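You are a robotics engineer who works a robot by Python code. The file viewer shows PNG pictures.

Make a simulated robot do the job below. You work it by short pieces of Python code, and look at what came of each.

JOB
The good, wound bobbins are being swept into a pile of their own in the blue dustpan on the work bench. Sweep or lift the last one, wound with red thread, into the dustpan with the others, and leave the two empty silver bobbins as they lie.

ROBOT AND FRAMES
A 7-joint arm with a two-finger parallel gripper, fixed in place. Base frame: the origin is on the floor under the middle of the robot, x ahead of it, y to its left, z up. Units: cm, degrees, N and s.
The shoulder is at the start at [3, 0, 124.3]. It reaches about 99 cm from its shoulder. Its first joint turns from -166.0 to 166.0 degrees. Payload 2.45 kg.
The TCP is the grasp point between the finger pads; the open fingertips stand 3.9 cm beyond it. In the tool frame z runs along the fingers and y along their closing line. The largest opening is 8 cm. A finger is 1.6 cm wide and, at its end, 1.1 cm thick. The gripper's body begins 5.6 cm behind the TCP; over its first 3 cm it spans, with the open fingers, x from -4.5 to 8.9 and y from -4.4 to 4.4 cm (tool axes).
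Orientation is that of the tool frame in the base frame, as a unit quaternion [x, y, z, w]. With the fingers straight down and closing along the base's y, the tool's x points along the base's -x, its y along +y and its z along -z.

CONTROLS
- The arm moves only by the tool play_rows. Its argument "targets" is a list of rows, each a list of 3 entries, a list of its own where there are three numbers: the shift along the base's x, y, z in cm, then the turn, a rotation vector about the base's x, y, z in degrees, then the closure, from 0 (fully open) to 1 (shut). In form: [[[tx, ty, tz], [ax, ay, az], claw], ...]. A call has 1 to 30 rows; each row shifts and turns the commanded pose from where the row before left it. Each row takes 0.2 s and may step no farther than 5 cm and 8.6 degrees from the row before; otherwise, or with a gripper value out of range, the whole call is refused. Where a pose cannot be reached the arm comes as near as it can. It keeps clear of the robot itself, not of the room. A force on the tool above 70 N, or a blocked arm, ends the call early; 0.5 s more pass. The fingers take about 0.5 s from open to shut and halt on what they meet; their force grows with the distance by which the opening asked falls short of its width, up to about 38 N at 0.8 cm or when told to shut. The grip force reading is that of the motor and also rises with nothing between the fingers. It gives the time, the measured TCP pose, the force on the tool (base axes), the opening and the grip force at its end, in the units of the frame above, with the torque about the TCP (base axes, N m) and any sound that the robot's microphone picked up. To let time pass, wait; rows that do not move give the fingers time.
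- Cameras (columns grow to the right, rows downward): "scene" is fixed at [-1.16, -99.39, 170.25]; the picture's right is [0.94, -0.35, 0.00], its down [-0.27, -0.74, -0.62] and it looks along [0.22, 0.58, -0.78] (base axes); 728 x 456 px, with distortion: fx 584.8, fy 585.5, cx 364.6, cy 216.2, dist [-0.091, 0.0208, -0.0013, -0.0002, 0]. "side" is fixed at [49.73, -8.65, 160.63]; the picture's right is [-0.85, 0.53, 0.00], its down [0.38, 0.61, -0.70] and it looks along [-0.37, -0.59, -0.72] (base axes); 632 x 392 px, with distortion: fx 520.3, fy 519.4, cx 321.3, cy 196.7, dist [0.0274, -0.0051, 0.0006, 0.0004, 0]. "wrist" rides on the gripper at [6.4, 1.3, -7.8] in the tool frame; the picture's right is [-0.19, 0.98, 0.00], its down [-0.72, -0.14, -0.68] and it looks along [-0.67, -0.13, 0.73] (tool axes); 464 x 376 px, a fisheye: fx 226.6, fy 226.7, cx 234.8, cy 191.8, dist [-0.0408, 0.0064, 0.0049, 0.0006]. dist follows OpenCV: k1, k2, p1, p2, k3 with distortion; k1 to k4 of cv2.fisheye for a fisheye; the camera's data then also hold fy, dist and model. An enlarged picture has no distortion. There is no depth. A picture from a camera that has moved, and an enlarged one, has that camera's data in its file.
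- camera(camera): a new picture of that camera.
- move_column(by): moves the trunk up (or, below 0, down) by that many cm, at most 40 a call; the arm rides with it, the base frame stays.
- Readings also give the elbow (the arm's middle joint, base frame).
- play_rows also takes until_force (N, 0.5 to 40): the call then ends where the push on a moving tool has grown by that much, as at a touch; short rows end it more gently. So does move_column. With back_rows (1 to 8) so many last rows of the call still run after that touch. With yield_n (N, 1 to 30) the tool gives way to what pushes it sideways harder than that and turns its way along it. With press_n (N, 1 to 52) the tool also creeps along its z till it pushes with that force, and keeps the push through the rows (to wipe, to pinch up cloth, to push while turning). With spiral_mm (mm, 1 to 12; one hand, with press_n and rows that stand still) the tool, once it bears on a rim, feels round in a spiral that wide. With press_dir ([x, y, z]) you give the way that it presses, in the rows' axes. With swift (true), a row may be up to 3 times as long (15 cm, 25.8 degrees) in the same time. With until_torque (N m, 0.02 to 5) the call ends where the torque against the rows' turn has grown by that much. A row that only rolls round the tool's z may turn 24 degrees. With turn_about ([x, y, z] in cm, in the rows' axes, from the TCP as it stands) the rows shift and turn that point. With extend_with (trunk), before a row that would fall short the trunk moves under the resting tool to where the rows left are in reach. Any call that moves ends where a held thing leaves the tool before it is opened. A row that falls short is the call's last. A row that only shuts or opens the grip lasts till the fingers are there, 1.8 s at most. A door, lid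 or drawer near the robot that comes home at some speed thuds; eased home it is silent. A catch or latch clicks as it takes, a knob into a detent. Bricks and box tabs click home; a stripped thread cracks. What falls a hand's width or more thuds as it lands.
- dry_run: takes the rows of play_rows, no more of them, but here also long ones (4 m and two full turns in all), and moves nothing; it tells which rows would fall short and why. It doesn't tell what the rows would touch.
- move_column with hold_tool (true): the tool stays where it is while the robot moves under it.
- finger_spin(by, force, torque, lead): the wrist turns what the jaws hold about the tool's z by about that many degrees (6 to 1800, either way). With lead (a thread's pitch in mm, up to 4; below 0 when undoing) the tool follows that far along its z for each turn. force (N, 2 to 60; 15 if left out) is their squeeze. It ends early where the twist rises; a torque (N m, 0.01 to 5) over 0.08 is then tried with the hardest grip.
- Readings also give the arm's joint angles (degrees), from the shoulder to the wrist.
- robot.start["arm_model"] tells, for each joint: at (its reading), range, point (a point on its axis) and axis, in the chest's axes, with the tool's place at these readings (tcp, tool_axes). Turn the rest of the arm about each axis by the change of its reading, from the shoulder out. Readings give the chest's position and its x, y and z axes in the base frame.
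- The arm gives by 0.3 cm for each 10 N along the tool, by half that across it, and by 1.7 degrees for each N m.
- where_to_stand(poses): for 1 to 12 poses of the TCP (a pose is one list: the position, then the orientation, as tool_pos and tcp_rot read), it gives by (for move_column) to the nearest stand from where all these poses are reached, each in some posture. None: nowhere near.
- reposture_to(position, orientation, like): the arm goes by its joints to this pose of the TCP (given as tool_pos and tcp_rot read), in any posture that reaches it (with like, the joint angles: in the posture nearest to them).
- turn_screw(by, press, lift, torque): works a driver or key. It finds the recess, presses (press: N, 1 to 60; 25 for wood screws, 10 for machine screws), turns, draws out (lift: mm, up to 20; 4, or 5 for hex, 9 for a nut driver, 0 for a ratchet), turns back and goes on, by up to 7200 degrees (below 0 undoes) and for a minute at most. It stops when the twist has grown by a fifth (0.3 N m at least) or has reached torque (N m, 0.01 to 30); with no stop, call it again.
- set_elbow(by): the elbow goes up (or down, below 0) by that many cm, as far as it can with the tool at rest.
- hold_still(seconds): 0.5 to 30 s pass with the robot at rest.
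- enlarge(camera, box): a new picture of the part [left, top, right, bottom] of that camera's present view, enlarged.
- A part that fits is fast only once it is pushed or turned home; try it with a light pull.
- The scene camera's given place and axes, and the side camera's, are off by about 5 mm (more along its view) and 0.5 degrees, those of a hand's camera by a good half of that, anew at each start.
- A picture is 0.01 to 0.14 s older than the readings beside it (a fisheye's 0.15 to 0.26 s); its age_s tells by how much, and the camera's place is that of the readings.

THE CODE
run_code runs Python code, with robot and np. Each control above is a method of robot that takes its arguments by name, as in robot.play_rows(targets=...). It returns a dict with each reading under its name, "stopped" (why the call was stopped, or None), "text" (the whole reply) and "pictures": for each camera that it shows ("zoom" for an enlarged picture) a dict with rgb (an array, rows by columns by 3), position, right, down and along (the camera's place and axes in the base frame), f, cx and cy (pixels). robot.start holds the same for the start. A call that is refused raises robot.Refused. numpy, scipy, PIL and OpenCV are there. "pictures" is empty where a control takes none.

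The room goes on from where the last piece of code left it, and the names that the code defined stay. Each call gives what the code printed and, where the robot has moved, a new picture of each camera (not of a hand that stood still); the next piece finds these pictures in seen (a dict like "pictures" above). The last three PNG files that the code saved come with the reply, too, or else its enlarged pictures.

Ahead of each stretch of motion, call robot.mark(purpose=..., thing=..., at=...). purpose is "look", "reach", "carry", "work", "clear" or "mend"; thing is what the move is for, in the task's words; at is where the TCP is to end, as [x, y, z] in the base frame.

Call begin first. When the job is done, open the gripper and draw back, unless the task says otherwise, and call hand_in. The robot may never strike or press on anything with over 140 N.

Request:
begin()

```text
The code runs in /workdir/runs/start0.
clock: 0.0
tool_pos: [-10.69, -56.8, 118.24]
tcp_rot: [0.0, 1.0, 0.0, 0.001]
contact_force: [0.6, 0.3, -0.2]
moment: [-0.02, 0.0, -0.02]
gripper_width: 8.0
finger_force: 0.2
joint angles: [101.4, 32.6, -2.9, 91.5, 1.9, 56.0, -105.0]
elbow: [-2.23, -24.47, 156.28]
trunk travel left (down, up): [-27.2, 26.8]
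chest position: [0.03, -0.1, 124.19]
chest axes: [[1.0, 0.0003, -0.0002], [-0.0003, 1.0, 0.0002], [0.0002, -0.0002, 1.0]]
at 0 s; pictures: scene, wrist, side
```

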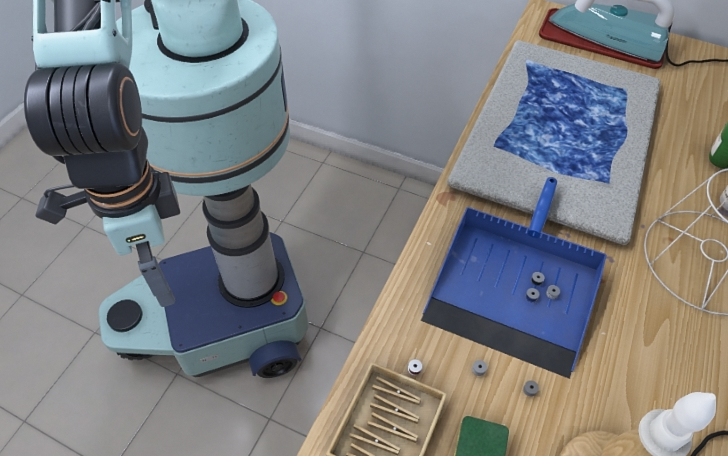

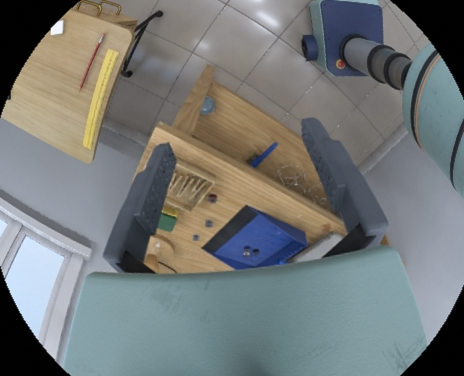

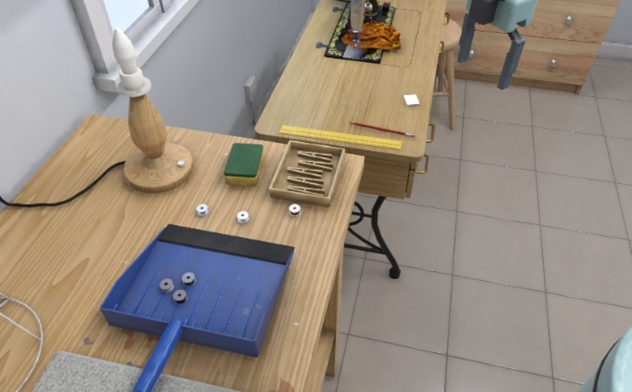

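```python
from PIL import Image
print(robot.start.keys())
print(robot.start['arm_model'])
for k,v in robot.start['pictures'].items():
    print(k,{a:b for a,b in v.items() if a!='rgb'})
z1=robot.enlarge(camera='scene',box=[390,250,590,410])
z2=robot.enlarge(camera='side',box=[140,180,320,320])
z3=robot.enlarge(camera='wrist',box=[160,160,290,270])
for z in (z1,z2,z3):
    print(z['text'],{a:b for a,b in z['pictures']['zoom'].items() if a!='rgb'})
```

```text
dict_keys(['stopped', 'text', 'clock', 'tool_pos', 'tcp_rot', 'contact_force', 'moment', 'gripper_width', 'finger_force', 'joint angles', 'elbow', 'trunk travel left (down, up)', 'chest position', 'chest axes', 'pictures', 'arm_model'])
{'at': [101.45, 32.6, -2.95, 91.48, 1.91, 55.98, -105.01], 'range': [[-164.0, 164.0], [-84.0, 118.0], [-147.0, 147.0], [2.0, 147.0], [-164.0, 164.0], [-115.0, 115.0], [-172.0, 172.0]], 'point': [[2.98, 0.02, -17.29], [2.98, 0.02, 0.03], [1.68, -6.4, 10.28], [-2.22, -24.61, 32.07], [-5.23, -36.37, 28.65], [-10.69, -56.76, 14.4], [-10.69, -56.76, 7.4]], 'axis': [[0.0002, -0.0002, -1.0], [0.9801, -0.1985, 0.0002], [-0.1071, -0.5279, 0.8426], [0.9702, -0.2406, -0.0275], [-0.2144, -0.8006, -0.5594], [0.9659, -0.2588, 0.0001], [0.0001, -0.0001, -1.0]], 'slides': [False, False, False, False, False, False, False], 'tcp': [-10.69, -56.76, -5.96], 'tool_axes': [[-1.0, -0.0003, -0.0001], [-0.0003, 1.0, -0.0001], [0.0001, -0.0001, -1.0]]}
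scene {'position': array([ -1.16, -99.39, 170.25]), 'right': array([ 0.9379, -0.347 ,  0.    ]), 'down': array([-0.2722, -0.7357, -0.6202]), 'along': array([ 0.2152,  0.5817, -0.7844]), 'f': 584.8, 'cx': 364.6, 'cy': 216.2, 'fy': 585.5, 'dist': array([-0.091 ,  0.0208, -0.0013, -0.0002,  0.    ]), 'model': 'radial', 'age_s': 0.107}
wrist {'position': array([-17.18, -55.55, 126.14]), 'right': array([ 1.920e-01,  9.814e-01, -3.000e-04]), 'down': array([ 0.7187, -0.1404,  0.681 ]), 'along': array([ 0.6683, -0.1309, -0.7323]), 'f': 226.6, 'cx': 234.8, 'cy': 191.8, 'fy': 226.7, 'dist': array([-0.0408,  0.0064,  0.0049,  0.0006]), 'model': 'fisheye', 'age_s': 0.186}
side {'position': array([ 49.73,  -8.65, 160.63]), 'right': array([-0.8494,  0.5278,  0.    ]), 'down': array([ 0.3792,  0.6102, -0.6956]), 'along': array([-0.3671, -0.5908, -0.7184]), 'f': 520.3, 'cx': 321.3, 'cy': 196.7, 'fy': 519.4, 'dist': array([ 0.0274, -0.0051,  0.0006,  0.0004,  0.    ]), 'model': 'radial', 'age_s': 0.072}
2.75 times; it has an f, cx and cy of its own {'position': array([ -1.16, -99.39, 170.25]), 'right': array([ 0.9379, -0.347 ,  0.    ]), 'down': array([-0.2722, -0.7357, -0.6202]), 'along': array([ 0.2152,  0.5817, -0.7844]), 'f': 1608.8, 'cx': 11.2, 'cy': -93.1, 'age_s': 0.107}
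2.78 times; it has an f, cx and cy of its own {'position': array([ 49.73,  -8.65, 160.63]), 'right': array([-0.8494,  0.5278,  0.    ]), 'down': array([ 0.3792,  0.6102, -0.6956]), 'along': array([-0.3671, -0.5908, -0.7184]), 'f': 1447.6, 'cx': 569.3, 'cy': 46.4, 'age_s': 0.072}
3.29 times; it has an f, cx and cy of its own {'position': array([-17.18, -55.55, 126.14]), 'right': array([ 1.920e-01,  9.814e-01, -3.000e-04]), 'down': array([ 0.7187, -0.1404,  0.681 ]), 'along': array([ 0.6683, -0.1309, -0.7323]), 'f': 745.1, 'cx': 269.4, 'cy': 146.0, 'age_s': 0.186}
at 0 s; pictures: 002_zoom.png, 003_zoom.png, 004_zoom.png
```

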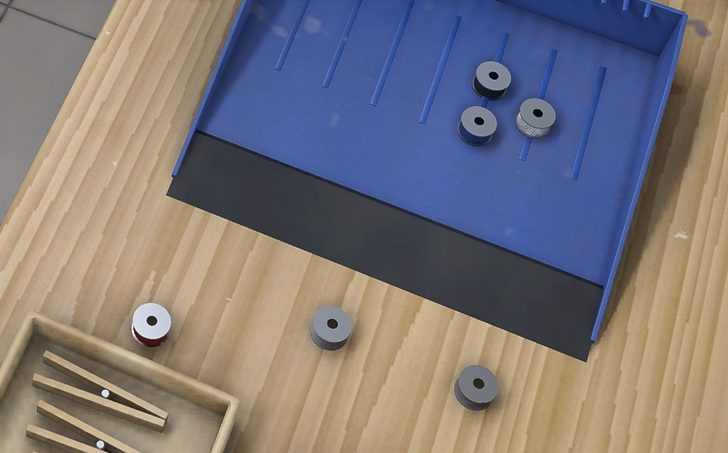

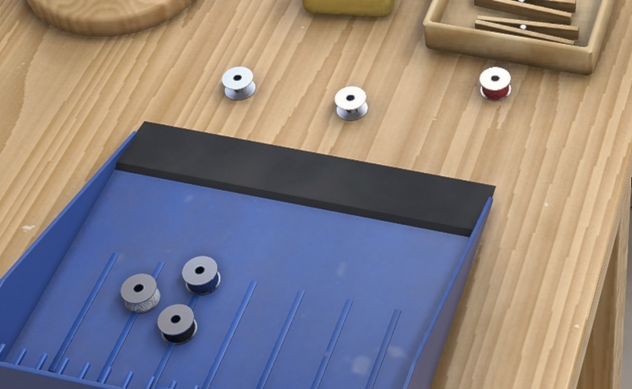

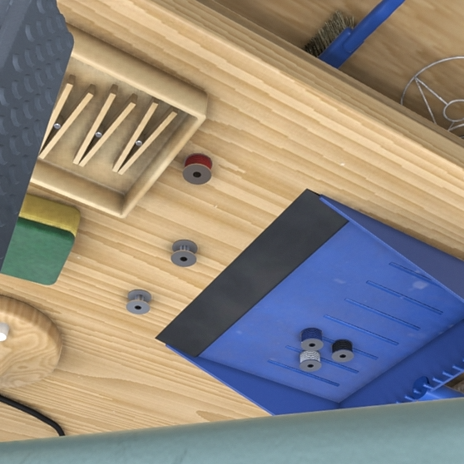

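```python
def ray(p,u,v):
    d=p['along']+p['right']*(u-p['cx'])/p['f']+p['down']*(v-p['cy'])/p.get('fy',p['f'])
    return np.array(p['position'],float),d/np.linalg.norm(d)
def tri(rs):
    A=np.zeros((3,3));b=np.zeros(3)
    for o,d in rs:
        M=np.eye(3)-np.outer(d,d);A+=M;b+=M@o
    x=np.linalg.solve(A,b)
    return x,[round(float(np.linalg.norm(np.cross(x-o,d))),2) for o,d in rs]
def onz(r,z):
    o,d=r;return o+d*(z-o[2])/d[2]
P1,P2,P3=[z['pictures']['zoom'] for z in (z1,z2,z3)]
pts={'red':[(151.7,320.5),(495,77.5),(197,173.5)],
's1':[(332,324),(350.5,97.5),(183.5,258.5)],
's2':[(478,383.5),(237.5,77.5),(138,307.5)],
'blue':[(479,121),(200.3,270),(311.5,344)],
'black':[(493.5,75.5),(175.5,318.5),(343,356)],
'white':[(537.5,113),(138,288),(309.5,365.5)],
'lipL':[(167,194),(495,186),(307,189)],
'lipR':[(586,361),(144,122),(156,339)],
'trayc1':[(33,316),(594,53),(206,93)],
'trayc2':[(237,401),(427,23),(123,216)],
}
np.set_printoptions(precision=2,suppress=True)
for k,v in pts.items():
    rs=[ray(P,*uv) for P,uv in zip((P1,P2,P3),v)]
    print(k,tri(rs),tri(rs[:2]))
a=robot.enlarge(camera='scene',box=[375,335,475,400])
b=robot.enlarge(camera='side',box=[250,180,350,240])
c=robot.enlarge(camera='wrist',box=[185,170,245,220])
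```

```text
red (array([ 18.67, -67.97,  88.56]), [0.17, 0.13, 0.15]) (array([ 18.61, -68.07,  88.51]), [0.12, 0.12])
s1 (array([ 27.75, -71.5 ,  88.54]), [0.23, 0.16, 0.16]) (array([ 27.7 , -71.61,  88.44]), [0.17, 0.17])
s2 (array([ 33.45, -77.14,  88.57]), [0.27, 0.2, 0.16]) (array([ 33.4 , -77.25,  88.47]), [0.21, 0.21])
blue (array([ 41.57, -63.33,  88.82]), [0.27, 0.23, 0.18]) (array([ 41.54, -63.46,  88.72]), [0.22, 0.22])
black (array([ 44.06, -60.83,  88.82]), [0.33, 0.27, 0.24]) (array([ 44.03, -61.  ,  88.67]), [0.26, 0.26])
white (array([ 45.14, -64.06,  88.81]), [0.33, 0.28, 0.17]) (array([ 45.12, -64.17,  88.69]), [0.28, 0.28])
lipL (array([ 22.88, -60.69,  87.39]), [0.22, 0.12, 0.19]) (array([ 22.82, -60.8 ,  87.26]), [0.13, 0.13])
lipR (array([ 40.08, -77.72,  87.42]), [0.33, 0.23, 0.2]) (array([ 40.03, -77.86,  87.29]), [0.25, 0.25])
trayc1 (array([ 12.14, -65.72,  88.84]), [0.41, 0.42, 0.58]) (array([ 12.35, -65.86,  89.4 ]), [0.13, 0.13])
trayc2 (array([ 20.69, -73.97,  89.79]), [0.14, 0.05, 0.13]) (array([ 20.63, -74.05,  89.72]), [0.05, 0.05])
at 0 s; pictures: 005_zoom.png, 006_zoom.png, 007_zoom.png
```

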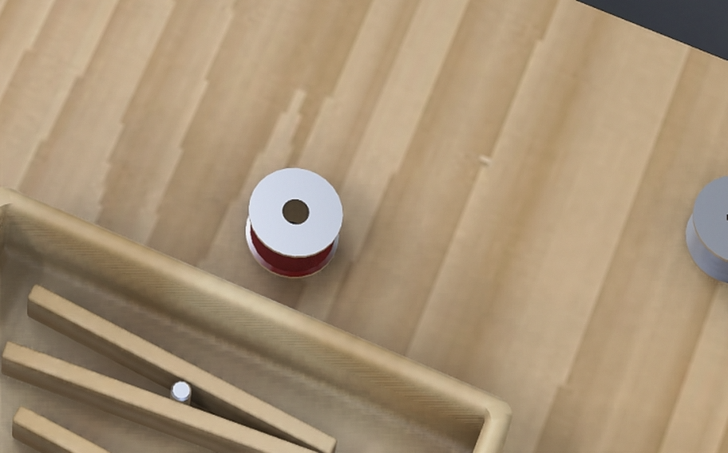

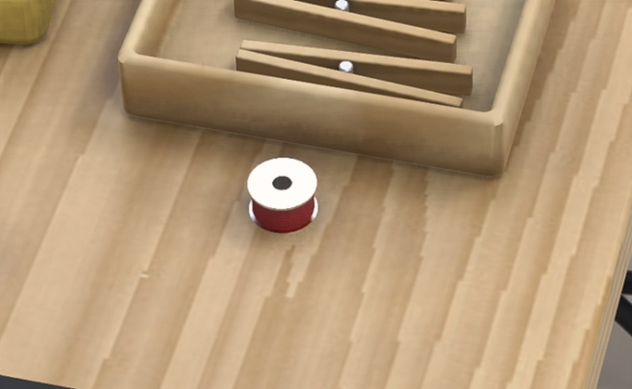

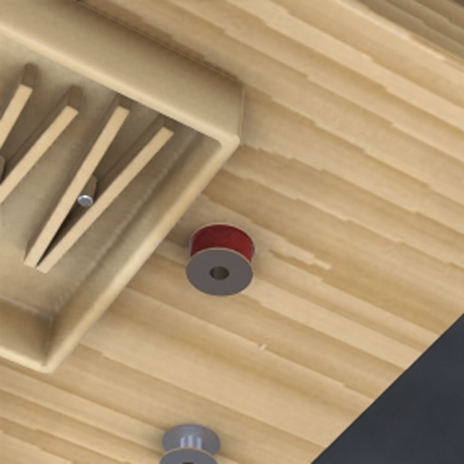

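```python
Pa,Pb,Pc=[z['pictures']['zoom'] for z in (a,b,c)]
rs=[ray(Pa,295.5,211.5),ray(Pb,282,183),ray(Pc,219,272.5)]
red,e=tri(rs);print(red,e)
for P,wpx in zip((Pa,Pb,Pc),(94,69.5,66)):
    print(wpx/P['f']*np.dot(red-P['position'],P['along']))
g1=robot.enlarge(camera='scene',box=[80,190,230,320])
g2=robot.enlarge(camera='side',box=[430,0,570,100])
g3=robot.enlarge(camera='scene',box=[470,225,610,330])
```

```text
[ 18.69 -67.97  88.56] [0.2, 0.09, 0.16]
2.054376924886711
2.0761034290759994
2.043254409537871
at 0 s; pictures: 008_zoom.png, 009_zoom.png, 010_zoom.png
```

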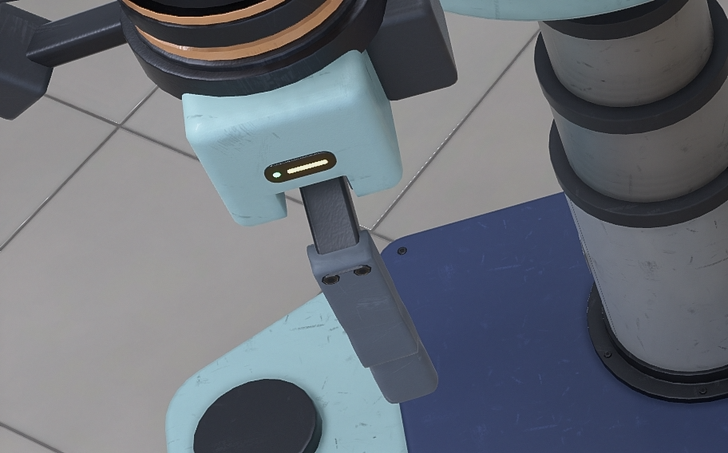

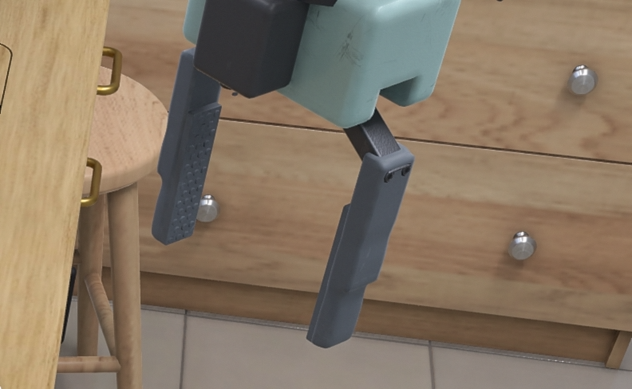

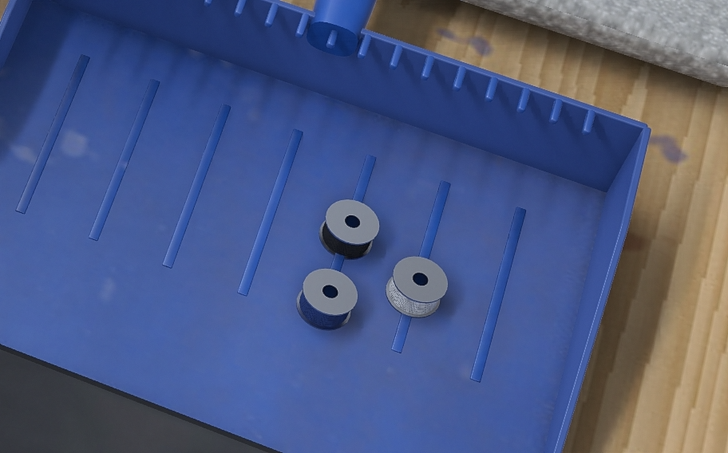

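```python
from scipy.spatial.transform import Rotation as R
G1,G2,G3=[z['pictures']['zoom'] for z in (g1,g2,g3)]
def ease(t): return t*t*(3-2*t)
def bez(cp,s):
    cp=[np.array(c,float) for c in cp]
    while len(cp)>1: cp=[(1-s)*cp[i]+s*cp[i+1] for i in range(len(cp)-1)]
    return cp[0]
def path(cp,yaw,c0,c1,n,turn=(0,1)):
    S=np.linspace(0,1,400);Q=np.array([bez(cp,s) for s in S])
    L=np.r_[0,np.cumsum(np.linalg.norm(np.diff(Q,axis=0),axis=1))];L/=L[-1]
    rows=[];pp=Q[0];py=0
    for i in range(1,n+1):
        t=i/n;p=bez(cp,np.interp(ease(t),L,S))
        y=yaw*ease(np.clip((t-turn[0])/(turn[1]-turn[0]),0,1))
        rows.append([[float(x) for x in p-pp],[0,0,float(y-py)],float(c0+(c1-c0)*ease(t))]);pp=p;py=y
    return rows
p0=np.array(robot.start['tool_pos'])
hover=np.array([18.68,-67.97,96.5])
rows=path([p0,[8,-64,113],[18.68,-67.97,106],hover],45,0,0.5,14)
for r in rows: print(np.round(r[0],2),round(r[1][2],1),round(r[2],2))
print(robot.dry_run(targets=rows+[[[0,0,-4.5],[0,0,0],.5],[[0,0,8],[0,0,0],1],[[21.5,8,0],[0,0,-90],1],[[0,0,-8],[0,0,0],1]])['text'])
```

```text
[ 0.54 -0.21 -0.15] 0.7 0.01
[ 1.5  -0.58 -0.43] 1.8 0.03
[ 2.29 -0.88 -0.7 ] 2.8 0.06
[ 2.91 -1.12 -0.97] 3.6 0.1
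[ 3.35 -1.28 -1.24] 4.2 0.15
[ 3.61 -1.38 -1.53] 4.6 0.2
[ 3.66 -1.39 -1.84] 4.8 0.25
[ 3.5  -1.33 -2.17] 4.8 0.3
[ 3.1  -1.17 -2.5 ] 4.6 0.35
[ 2.43 -0.91 -2.76] 4.2 0.4
[ 1.56 -0.59 -2.79] 3.6 0.44
[ 0.72 -0.27 -2.43] 2.8 0.47
[ 0.19 -0.07 -1.65] 1.8 0.49
[ 0.01 -0.01 -0.59] 0.7 0.5
every row is in reach
at 0 s; pictures: scene, wrist, side
```

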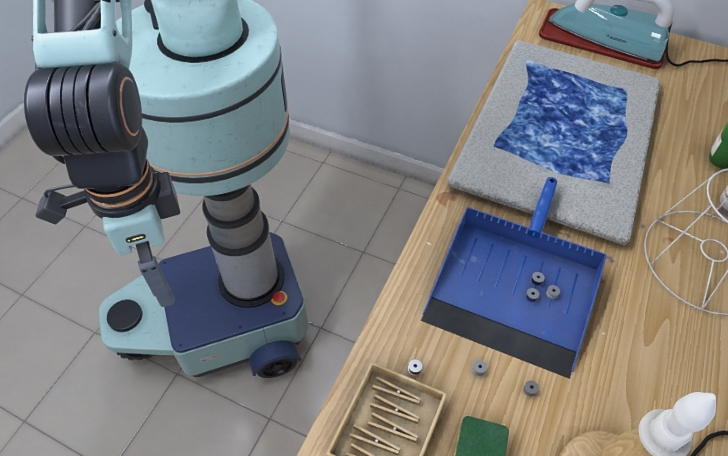

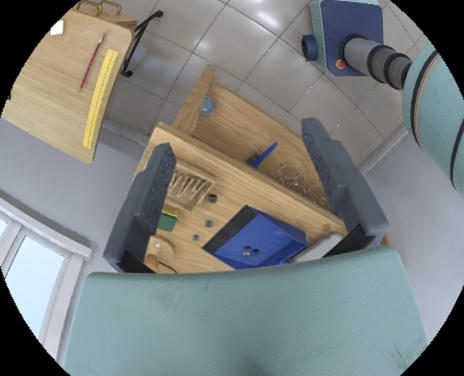

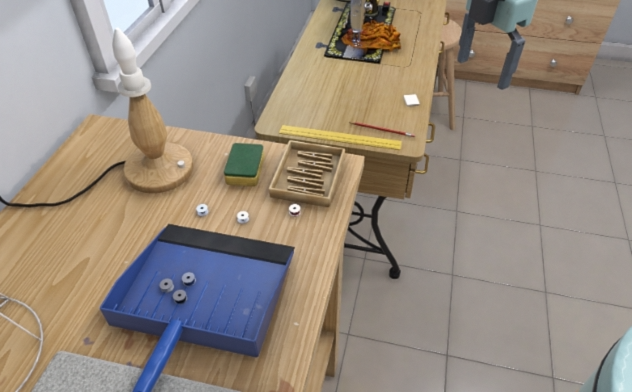

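```python
w0=robot.enlarge(camera='wrist',box=[130,90,350,200])['pictures']['zoom']
robot.mark(purpose='reach',thing='red bobbin',at=[18.68,-67.97,92.4])
r=robot.play_rows(targets=rows)
print(r['text'])
h1=robot.enlarge(camera='scene',box=[365,315,465,390])['pictures']['zoom']
h2=robot.enlarge(camera='side',box=[240,160,350,230])['pictures']['zoom']
h3=robot.enlarge(camera='wrist',box=[180,60,290,160])['pictures']['zoom']
```

```text
clock: 4.2
tool_pos: [18.74, -67.93, 96.76]
tcp_rot: [-0.384, 0.923, 0.001, -0.002]
contact_force: [-0.1, 0.5, -0.7]
moment: [-0.01, -0.02, 0.0]
gripper_width: 3.87
finger_force: 0.1
joint angles: [80.8, 65.1, 7.3, 64.8, -8.9, 50.5, -117.1]
elbow: [9.59, -38.12, 138.02]
joints allow a turn about the tool's z of: [320.0, -70.0]
trunk travel left (down, up): [-27.2, 26.8]
chest position: [0.05, -0.1, 124.19]
chest axes: [[1.0, 0.0, -0.0002], [0.0, 1.0, 0.0002], [0.0002, -0.0002, 1.0]]
at 4 s; pictures: scene, wrist, side, 015_zoom.png, 016_zoom.png, 017_zoom.png
```

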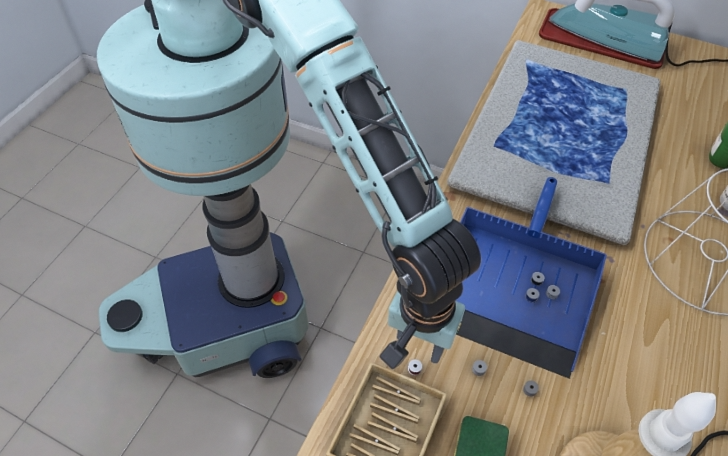

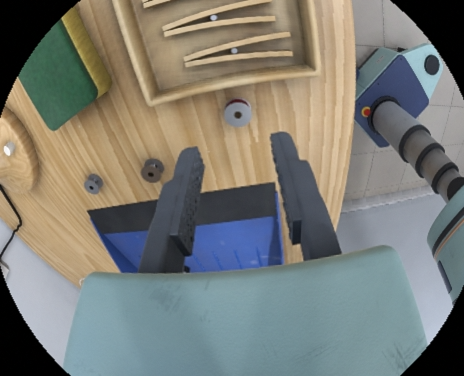

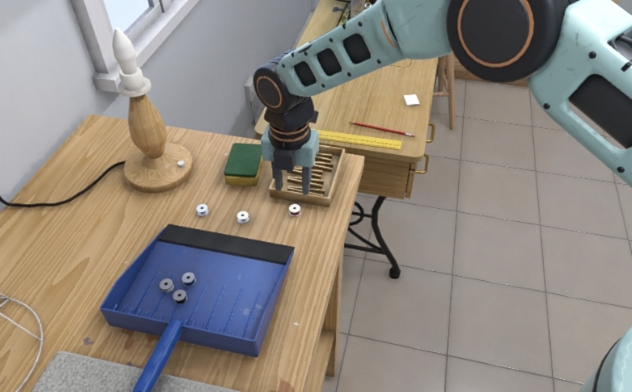

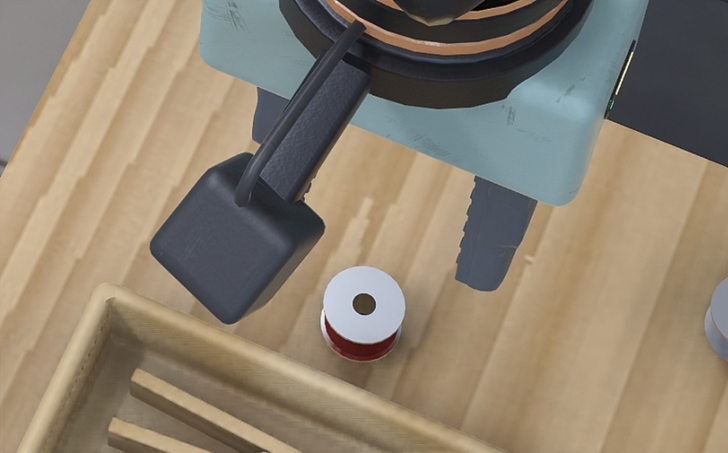

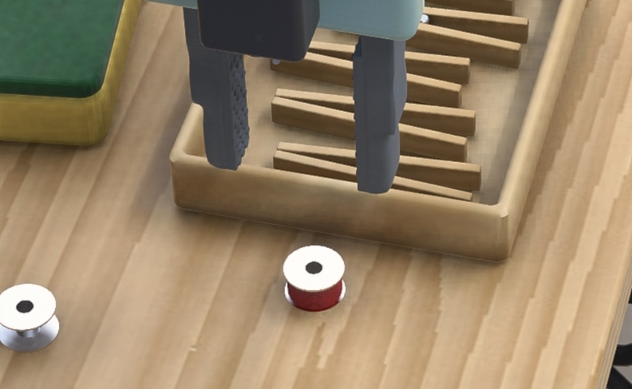

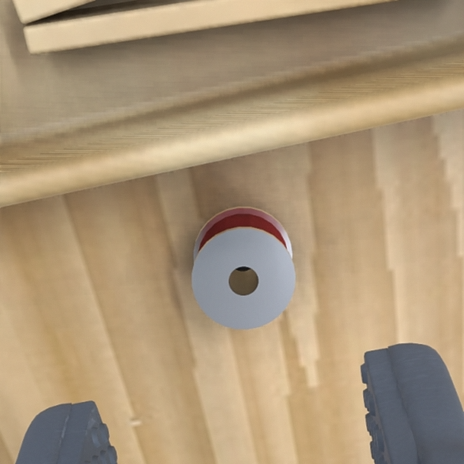

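```python
def proj(P,X):
    d=np.array(X)-P['position'];z=d@P['along']
    return np.array([P['cx']+P['f']*(d@P['right'])/z,P['cy']+P['f']*(d@P['down'])/z])
tp=np.array(r['tool_pos']);Rt=R.from_quat(r['tcp_rot'])
def tool(X): return Rt.inv().apply(np.array(X)-tp)
rs=[ray(h1,364,303.7),ray(h2,313.7,267.5),ray(h3,243.7,281)]
for s in (rs,rs[:2],rs[1:],[rs[2],ray(Pc,219,272.5)]):
    x,e=tri(s);print(x,e,tool(x))
# distance from apparent size in wrist
o,d=rs[2];zz=2.05*h3['f']/103.5;x=o+d*zz/(d@h3['along']);print('size',x,tool(x))
# fingertip inner corners from wrist: intersect with y=+-w/2
def ony(rr,y,tp,Rt):
    o=Rt.inv().apply(rr[0]-tp);d=Rt.inv().apply(rr[1]);return o+d*(y-o[1])/d[1]
print(ony(ray(h3,365,352),1.98,tp,Rt),ony(ray(h3,94,401),-1.98,tp,Rt))
def onx(rr,x,tp,Rt):
    o=Rt.inv().apply(rr[0]-tp);d=Rt.inv().apply(rr[1]);return o+d*(x-o[0])/d[0]
for x in (.4,.6,.8): print(x,onx(ray(h3,365,352),x,tp,Rt),onx(ray(h3,94,401),x,tp,Rt))
for x in (-.4,-.6,-.8): print('side',x,onx(ray(h2,359,190),x,tp,Rt),onx(ray(h2,236,169),x,tp,Rt))
for x in (.4,.6,.8): print('scene',x,onx(ray(h1,456,279),x,tp,Rt))
R0=R.from_quat(robot.start['tcp_rot'])
print('open side',ony(ray(G2,307,338),4,p0,R0),ony(ray(G2,166,245),-4,p0,R0),ony(ray(G2,191,236),-4,p0,R0))
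Image.fromarray(w0['rgb']).resize((928,928)).save('w0.png')
h4=robot.enlarge(camera='wrist',box=[130,90,350,200])['pictures']['zoom']
Image.fromarray(h4['rgb']).resize((928,928)).save('w1.png')
print(w0['rgb'].shape)
```

```text
[ 18.68 -67.84  88.64] [0.28, 0.17, 0.3] [-0.04  0.08  8.12]
[ 18.62 -68.06  88.45] [0.12, 0.12] [ 0.15 -0.03  8.31]
[ 18.79 -67.67  88.87] [0.14, 0.14] [-0.25  0.12  7.88]
[ 18.56 -67.69  88.97] [0.1, 0.1] [-0.06  0.27  7.79]
size [ 18.63 -67.62  88.99] [-0.17  0.27  7.77]
[1.89 1.98 0.47] [ 0.48 -1.98  2.97]
0.4 [0.4  2.17 3.15] [ 0.4  -2.03  3.11]
0.6 [0.6  2.14 2.79] [ 0.6  -1.91  2.76]
0.8 [0.8  2.12 2.43] [ 0.8 -1.8  2.4]
side -0.4 [-0.4   1.73  3.58] [-0.4  -2.44  3.54]
side -0.6 [-0.6   1.79  3.37] [-0.6  -2.37  3.32]
side -0.8 [-0.8   1.84  3.15] [-0.8  -2.3   3.11]
scene 0.4 [ 0.4  -2.07  4.44]
scene 0.6 [ 0.6  -2.1   4.01]
scene 0.8 [ 0.8  -2.13  3.58]
open side [-0.64  4.    4.26] [-0.93 -4.    4.09] [ 0.49 -4.    4.11]
(464, 464, 3)
at 4 s; pictures: w0.png, w1.png
```

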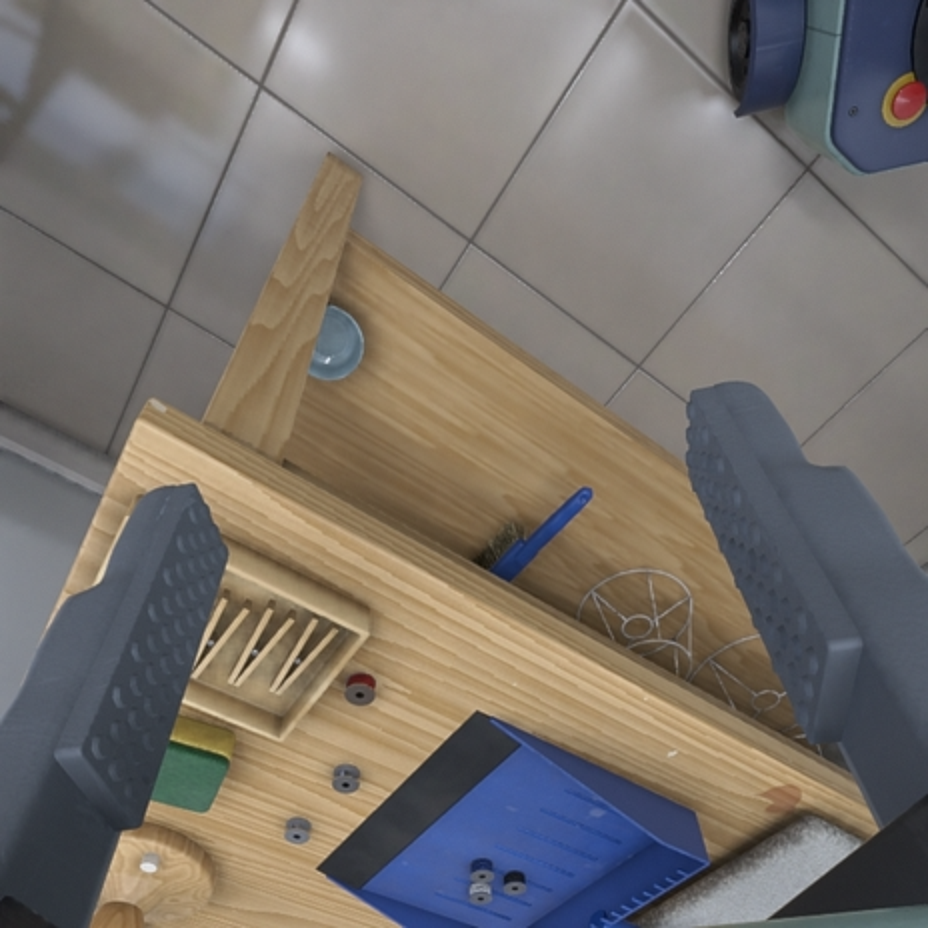

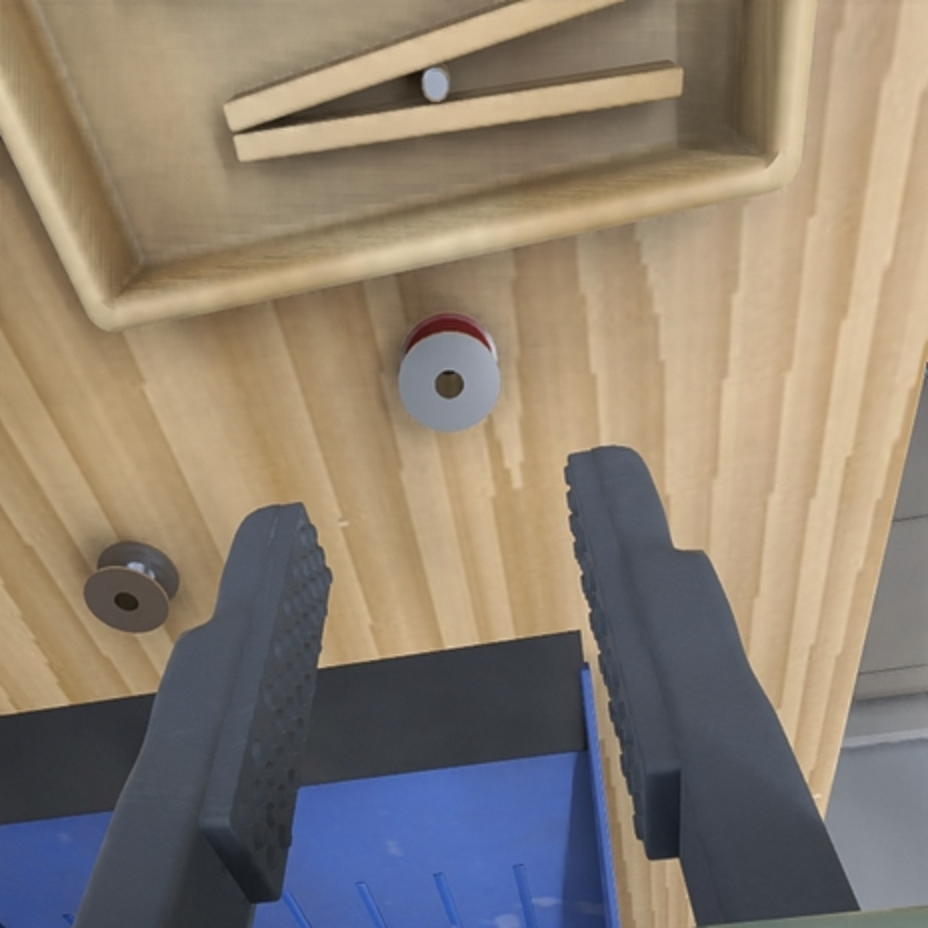

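```python
print('cam in tool now',tool(h4['position']),' start',R0.inv().apply(w0['position']-p0))
def pair(P,uvL,uvR,w,tp,Rt):
    o=Rt.inv().apply(P['position']-tp)
    dL=Rt.inv().apply(ray(P,*uvL)[1]);dR=Rt.inv().apply(ray(P,*uvR)[1])
    t=np.linalg.lstsq(np.c_[-dL,dR],np.array([0,w,0]),rcond=None)[0]
    return o+t[0]*dL,o+t[1]*dR
hf=lambda u,v:((u+.5)/2-.5,(v+.5)/2-.5)
print('open',pair(w0,hf(195,484),hf(692,391),8.1,p0,R0))
for w in (3.9,4.0,4.1,4.2): print('half',w,pair(h4,hf(302,503),hf(570,455),w,tp,Rt),pair(h4,hf(226,820),hf(645,768),w,tp,Rt))
# direct triangulation of the -y finger's inner +x tip corner
x,e=tri([ray(h1,456,279),ray(h3,94,401),ray(h2,247,146)]);print(tool(x),e)
x,e=tri([ray(h4,*hf(328,572)),ray(h2,236,169)]);print(tool(x),e)
s=robot.enlarge(camera='side',box=[262,170,322,220])['pictures']['zoom']
import cv2
im=cv2.resize(s['rgb'],None,fx=2,fy=2,interpolation=cv2.INTER_CUBIC)
for z,col in ((3.0,(255,0,0)),(3.9,(0,255,0))):
  for xx in (-.7,.7):
    for yy in (-3.0,-1.95,1.95,3.0):
        u=proj(s,tp+Rt.apply([xx,yy,z]))*2+.5;cv2.circle(im,(int(u[0]),int(u[1])),3,col,-1)
Image.fromarray(im).save('s.png')
```

```text
cam in tool now [ 6.52  1.4  -7.83]  start [ 6.47  1.25 -7.91]
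open (array([ 0.6 , -4.02,  3.84]), array([0.64, 4.08, 3.86]))
half 3.9 (array([ 0.87, -1.78,  2.26]), array([0.88, 2.12, 2.26])) (array([ 0.85, -1.78, -3.34]), array([ 0.85,  2.11, -3.33]))
half 4.0 (array([ 0.72, -1.86,  2.52]), array([0.73, 2.14, 2.52])) (array([ 0.7 , -1.87, -3.22]), array([ 0.71,  2.13, -3.22]))
half 4.1 (array([ 0.58, -1.94,  2.78]), array([0.59, 2.16, 2.78])) (array([ 0.56, -1.95, -3.11]), array([ 0.56,  2.15, -3.1 ]))
half 4.2 (array([ 0.43, -2.02,  3.03]), array([0.44, 2.18, 3.04])) (array([ 0.41, -2.03, -2.99]), array([ 0.42,  2.17, -2.98]))
[ 0.56 -2.18  3.37] [0.3, 0.29, 0.15]
[-0.94 -2.13  3.  ] [0.13, 0.13]
at 4 s; pictures: s.png
```

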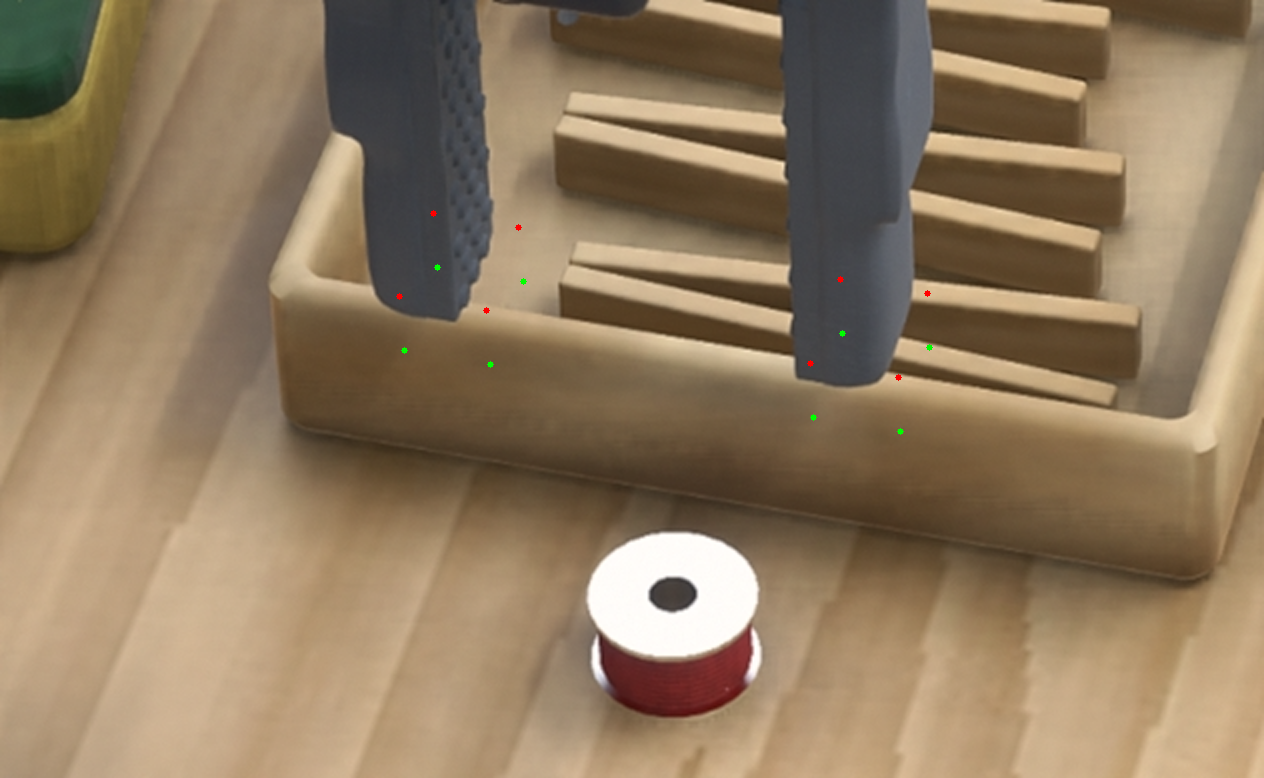

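```python
goal=tp+np.array([-0.06,0.16,-5.8])
robot.mark(purpose='reach',thing='red bobbin',at=[float(x) for x in goal])
rows=path([tp,[goal[0],goal[1],tp[2]-2],goal],0,0.5,0.5,8)
r=robot.play_rows(targets=rows,until_force=3)
print(r['text'])
k1=robot.enlarge(camera='scene',box=[365,325,465,400])['pictures']['zoom']
k2=robot.enlarge(camera='side',box=[262,180,322,230])['pictures']['zoom']
k3=robot.enlarge(camera='wrist',box=[175,95,300,200])['pictures']['zoom']
```

```text
clock: 7.3
tool_pos: [18.66, -67.82, 90.63]
tcp_rot: [-0.384, 0.923, 0.001, -0.002]
contact_force: [-0.4, -1.1, 0.6]
moment: [0.02, 0.0, 0.01]
gripper_width: 3.87
finger_force: 0.0
joint angles: [80.5, 70.9, 7.0, 62.6, -9.4, 46.9, -116.9]
elbow: [9.92, -38.89, 134.09]
joints allow a turn about the tool's z of: [320.0, -70.0]
trunk travel left (down, up): [-27.2, 26.8]
chest position: [0.05, -0.11, 124.19]
chest axes: [[1.0, -0.0001, -0.0002], [0.0001, 1.0, 0.0002], [0.0002, -0.0002, 1.0]]
at 7 s; pictures: scene, wrist, side, 022_zoom.png, 023_zoom.png, 024_zoom.png
```

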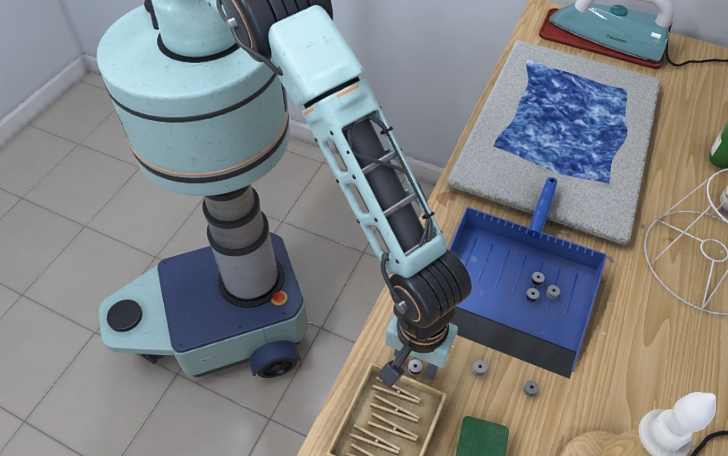

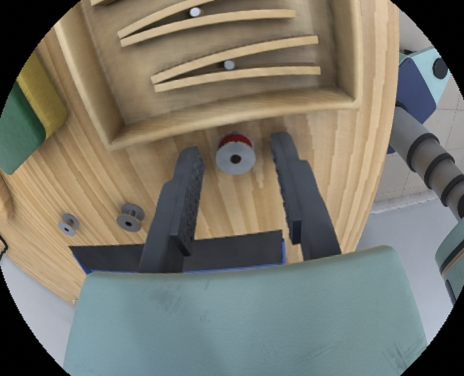

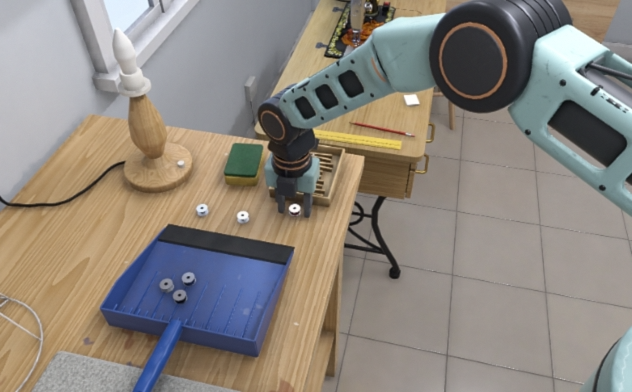

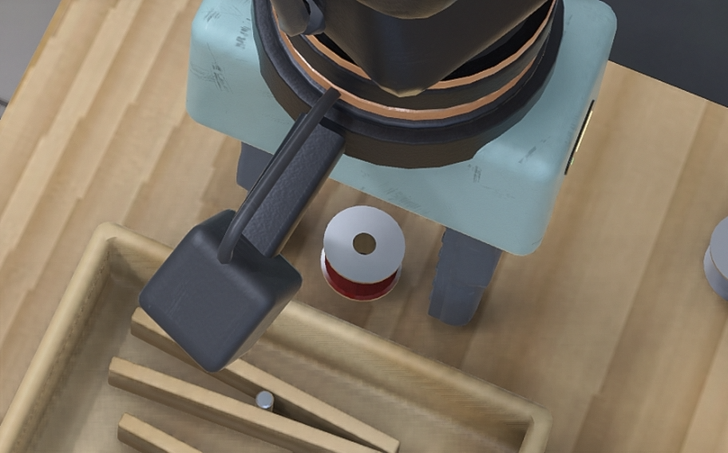

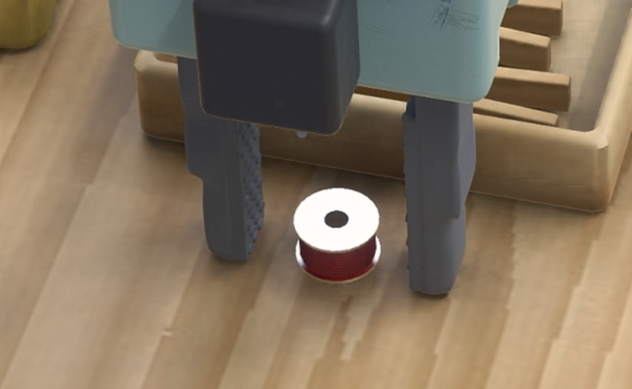

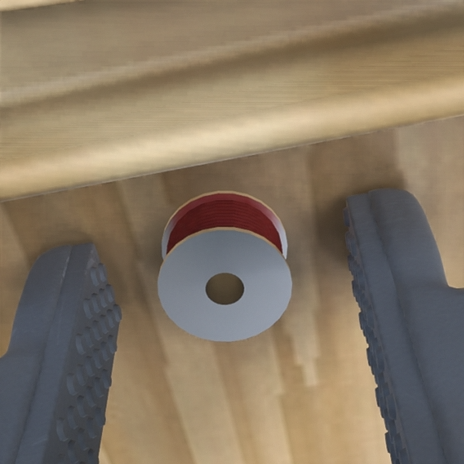

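```python
r=robot.play_rows(targets=[[[0,0,0],[0,0,0],0.81]])
print(r['text'])
k2=robot.enlarge(camera='side',box=[262,180,322,230])['pictures']['zoom']
k3=robot.enlarge(camera='wrist',box=[175,95,300,200])['pictures']['zoom']
k4=robot.enlarge(camera='side',box=[85,210,305,370])['pictures']['zoom']
```

```text
clock: 8.4
tool_pos: [18.7, -67.85, 90.68]
tcp_rot: [-0.384, 0.923, 0.001, -0.002]
contact_force: [-0.3, 0.1, 0.2]
mean force: [0.28, -0.14, 0.14]
moment: [-0.04, -0.01, -0.01]
gripper_width: 2.03
finger_force: 18.5
joint angles: [80.5, 71.0, 7.0, 62.5, -9.4, 47.0, -116.8]
elbow: [9.9, -39.24, 133.6]
joints allow a turn about the tool's z of: [320.0, -70.0]
trunk travel left (down, up): [-27.2, 26.8]
chest position: [0.04, -0.1, 124.19]
chest axes: [[1.0, -0.0001, -0.0002], [0.0001, 1.0, 0.0002], [0.0002, -0.0002, 1.0]]
at 8 s; pictures: scene, wrist, side, 027_zoom.png, 028_zoom.png, 029_zoom.png
```

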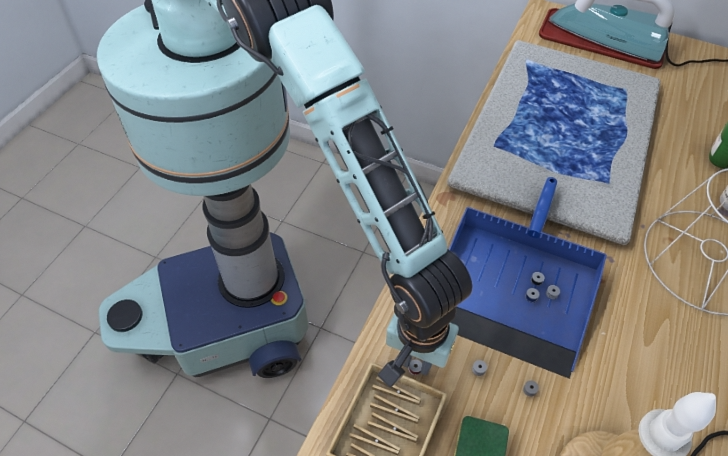

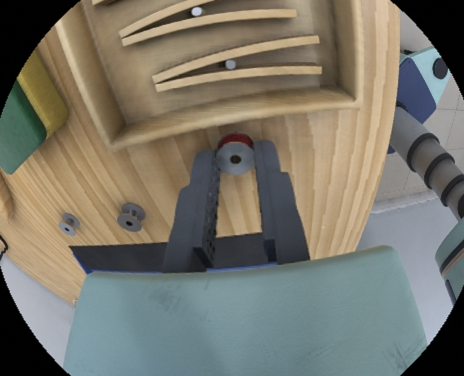

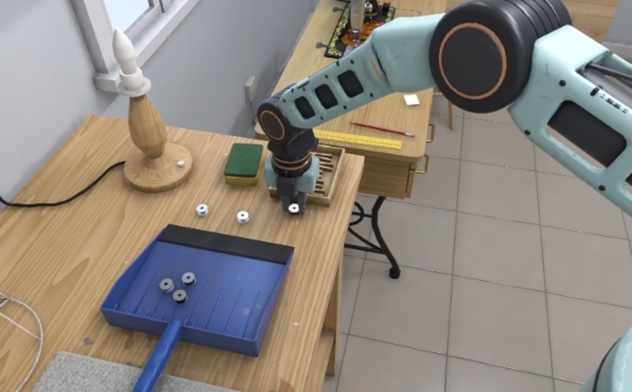

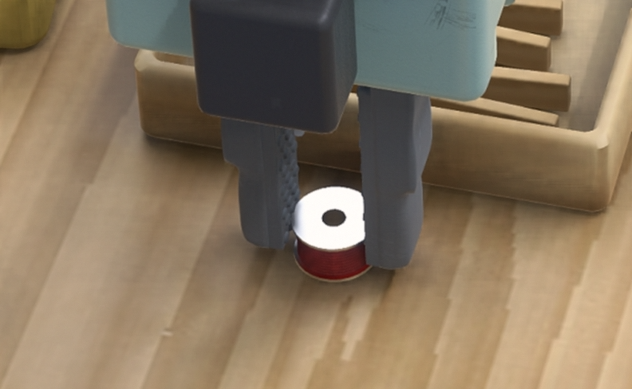

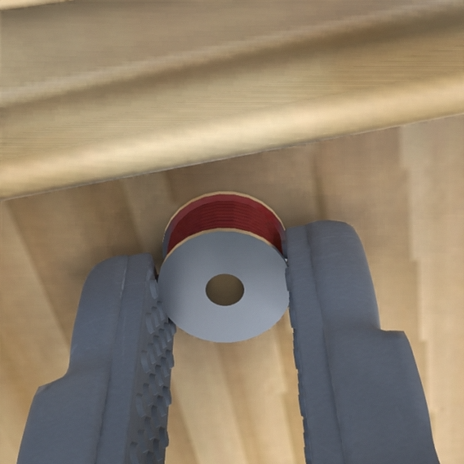

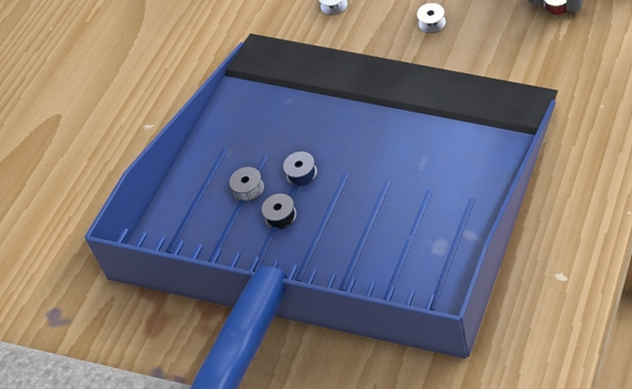

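```python
O=np.array([22.88,-60.69,0]);U=np.array([0.711,-0.703,0]);W=np.array([0.703,0.711,0])
pan=lambda X:np.array([(X-O)@U,(X-O)@W,X[2]])
for n,a_,b_ in [('back right top',(648,127),(87,237)),('rib4 front',(244,293),(346,175)),('rib3 front',(167,266),(387,183)),('rib7 front',(475,380),(224,150)),('blue',(330,291.5),(298.5,164)),('black',(352.5,221),(278,207)),('white',(420,279),(245,179.5))]:
    x,e=tri([ray(G3,*a_),ray(k4,*b_)]);print(n,x,pan(x),e)
def onu(rr,u):
    o,d=rr;return o+d*(u-(o-O)@U)/(d@U)
print('handle top front',pan(onu(ray(k4,272,267),12.1)),pan(onu(ray(G3,335,22),12.1)),pan(tri([ray(k4,272,267),ray(G3,335,22)])[0]))
```

```text
back right top [ 55.19 -62.72  91.91] [24.4  21.28 91.91] [0.29, 0.29]
rib4 front [ 39.01 -61.81  87.48] [12.26 10.54 87.48] [0.2, 0.2]
rib3 front [ 36.84 -59.71  87.45] [ 9.23 10.51 87.45] [0.23, 0.23]
rib7 front [ 45.39 -68.2   87.51] [21.29 10.48 87.51] [0.3, 0.3]
blue [ 41.56 -63.45  88.7 ] [15.23 11.17 88.7 ] [0.24, 0.24]
black [ 44.04 -60.95  88.64] [15.23 14.69 88.64] [0.22, 0.22]
white [ 45.11 -64.16  88.69] [18.25 13.16 88.69] [0.26, 0.26]
handle top front [12.1  21.26 92.97] [12.1  27.24 84.57] [12.14 20.89 92.31]
at 8 s; pictures: none, as the robot has not moved
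```

```python
tp=np.array(r['tool_pos'])
over=np.array([40.8,-60.05,93.2])
rows=path([tp,tp+[0,0,10],over+[0,0,8.5],over],-90,0.81,0.81,20,turn=(0.1,0.93))
print(max(abs(x[1][2]) for x in rows),max(np.linalg.norm(x[0]) for x in rows))
d=robot.dry_run(targets=rows)['text'];print(d)
if 'every row is in reach' in d:
    robot.mark(purpose='carry',thing='red bobbin',at=[40.8,-60.05,90.95])
    r=robot.play_rows(targets=rows)
    print(r['text'])
    m1=robot.enlarge(camera='scene',box=[475,245,585,320])['pictures']['zoom']
    m2=robot.enlarge(camera='side',box=[145,245,245,315])['pictures']['zoom']
    m3=robot.enlarge(camera='wrist',box=[165,105,305,235])['pictures']['zoom']
```

```text
8.117970503001999 2.250865203631389
every row is in reach
clock: 12.8
tool_pos: [40.7, -60.03, 93.3]
tcp_rot: [0.382, 0.924, 0.0, 0.0]
contact_force: [-0.3, 0.2, -0.2]
moment: [0.02, 0.01, 0.02]
gripper_width: 2.0
finger_force: 19.3
joint angles: [52.2, 70.5, -11.6, 59.6, 14.0, 51.3, -20.1]
elbow: [26.34, -31.72, 134.09]
joints allow a turn about the tool's z of: [210.0, -180.0]
trunk travel left (down, up): [-27.2, 26.8]
chest position: [0.06, -0.1, 124.19]
chest axes: [[1.0, -0.0001, -0.0003], [0.0001, 1.0, 0.0002], [0.0003, -0.0002, 1.0]]
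at 13 s; pictures: scene, wrist, side, 033_zoom.png, 034_zoom.png, 035_zoom.png
```

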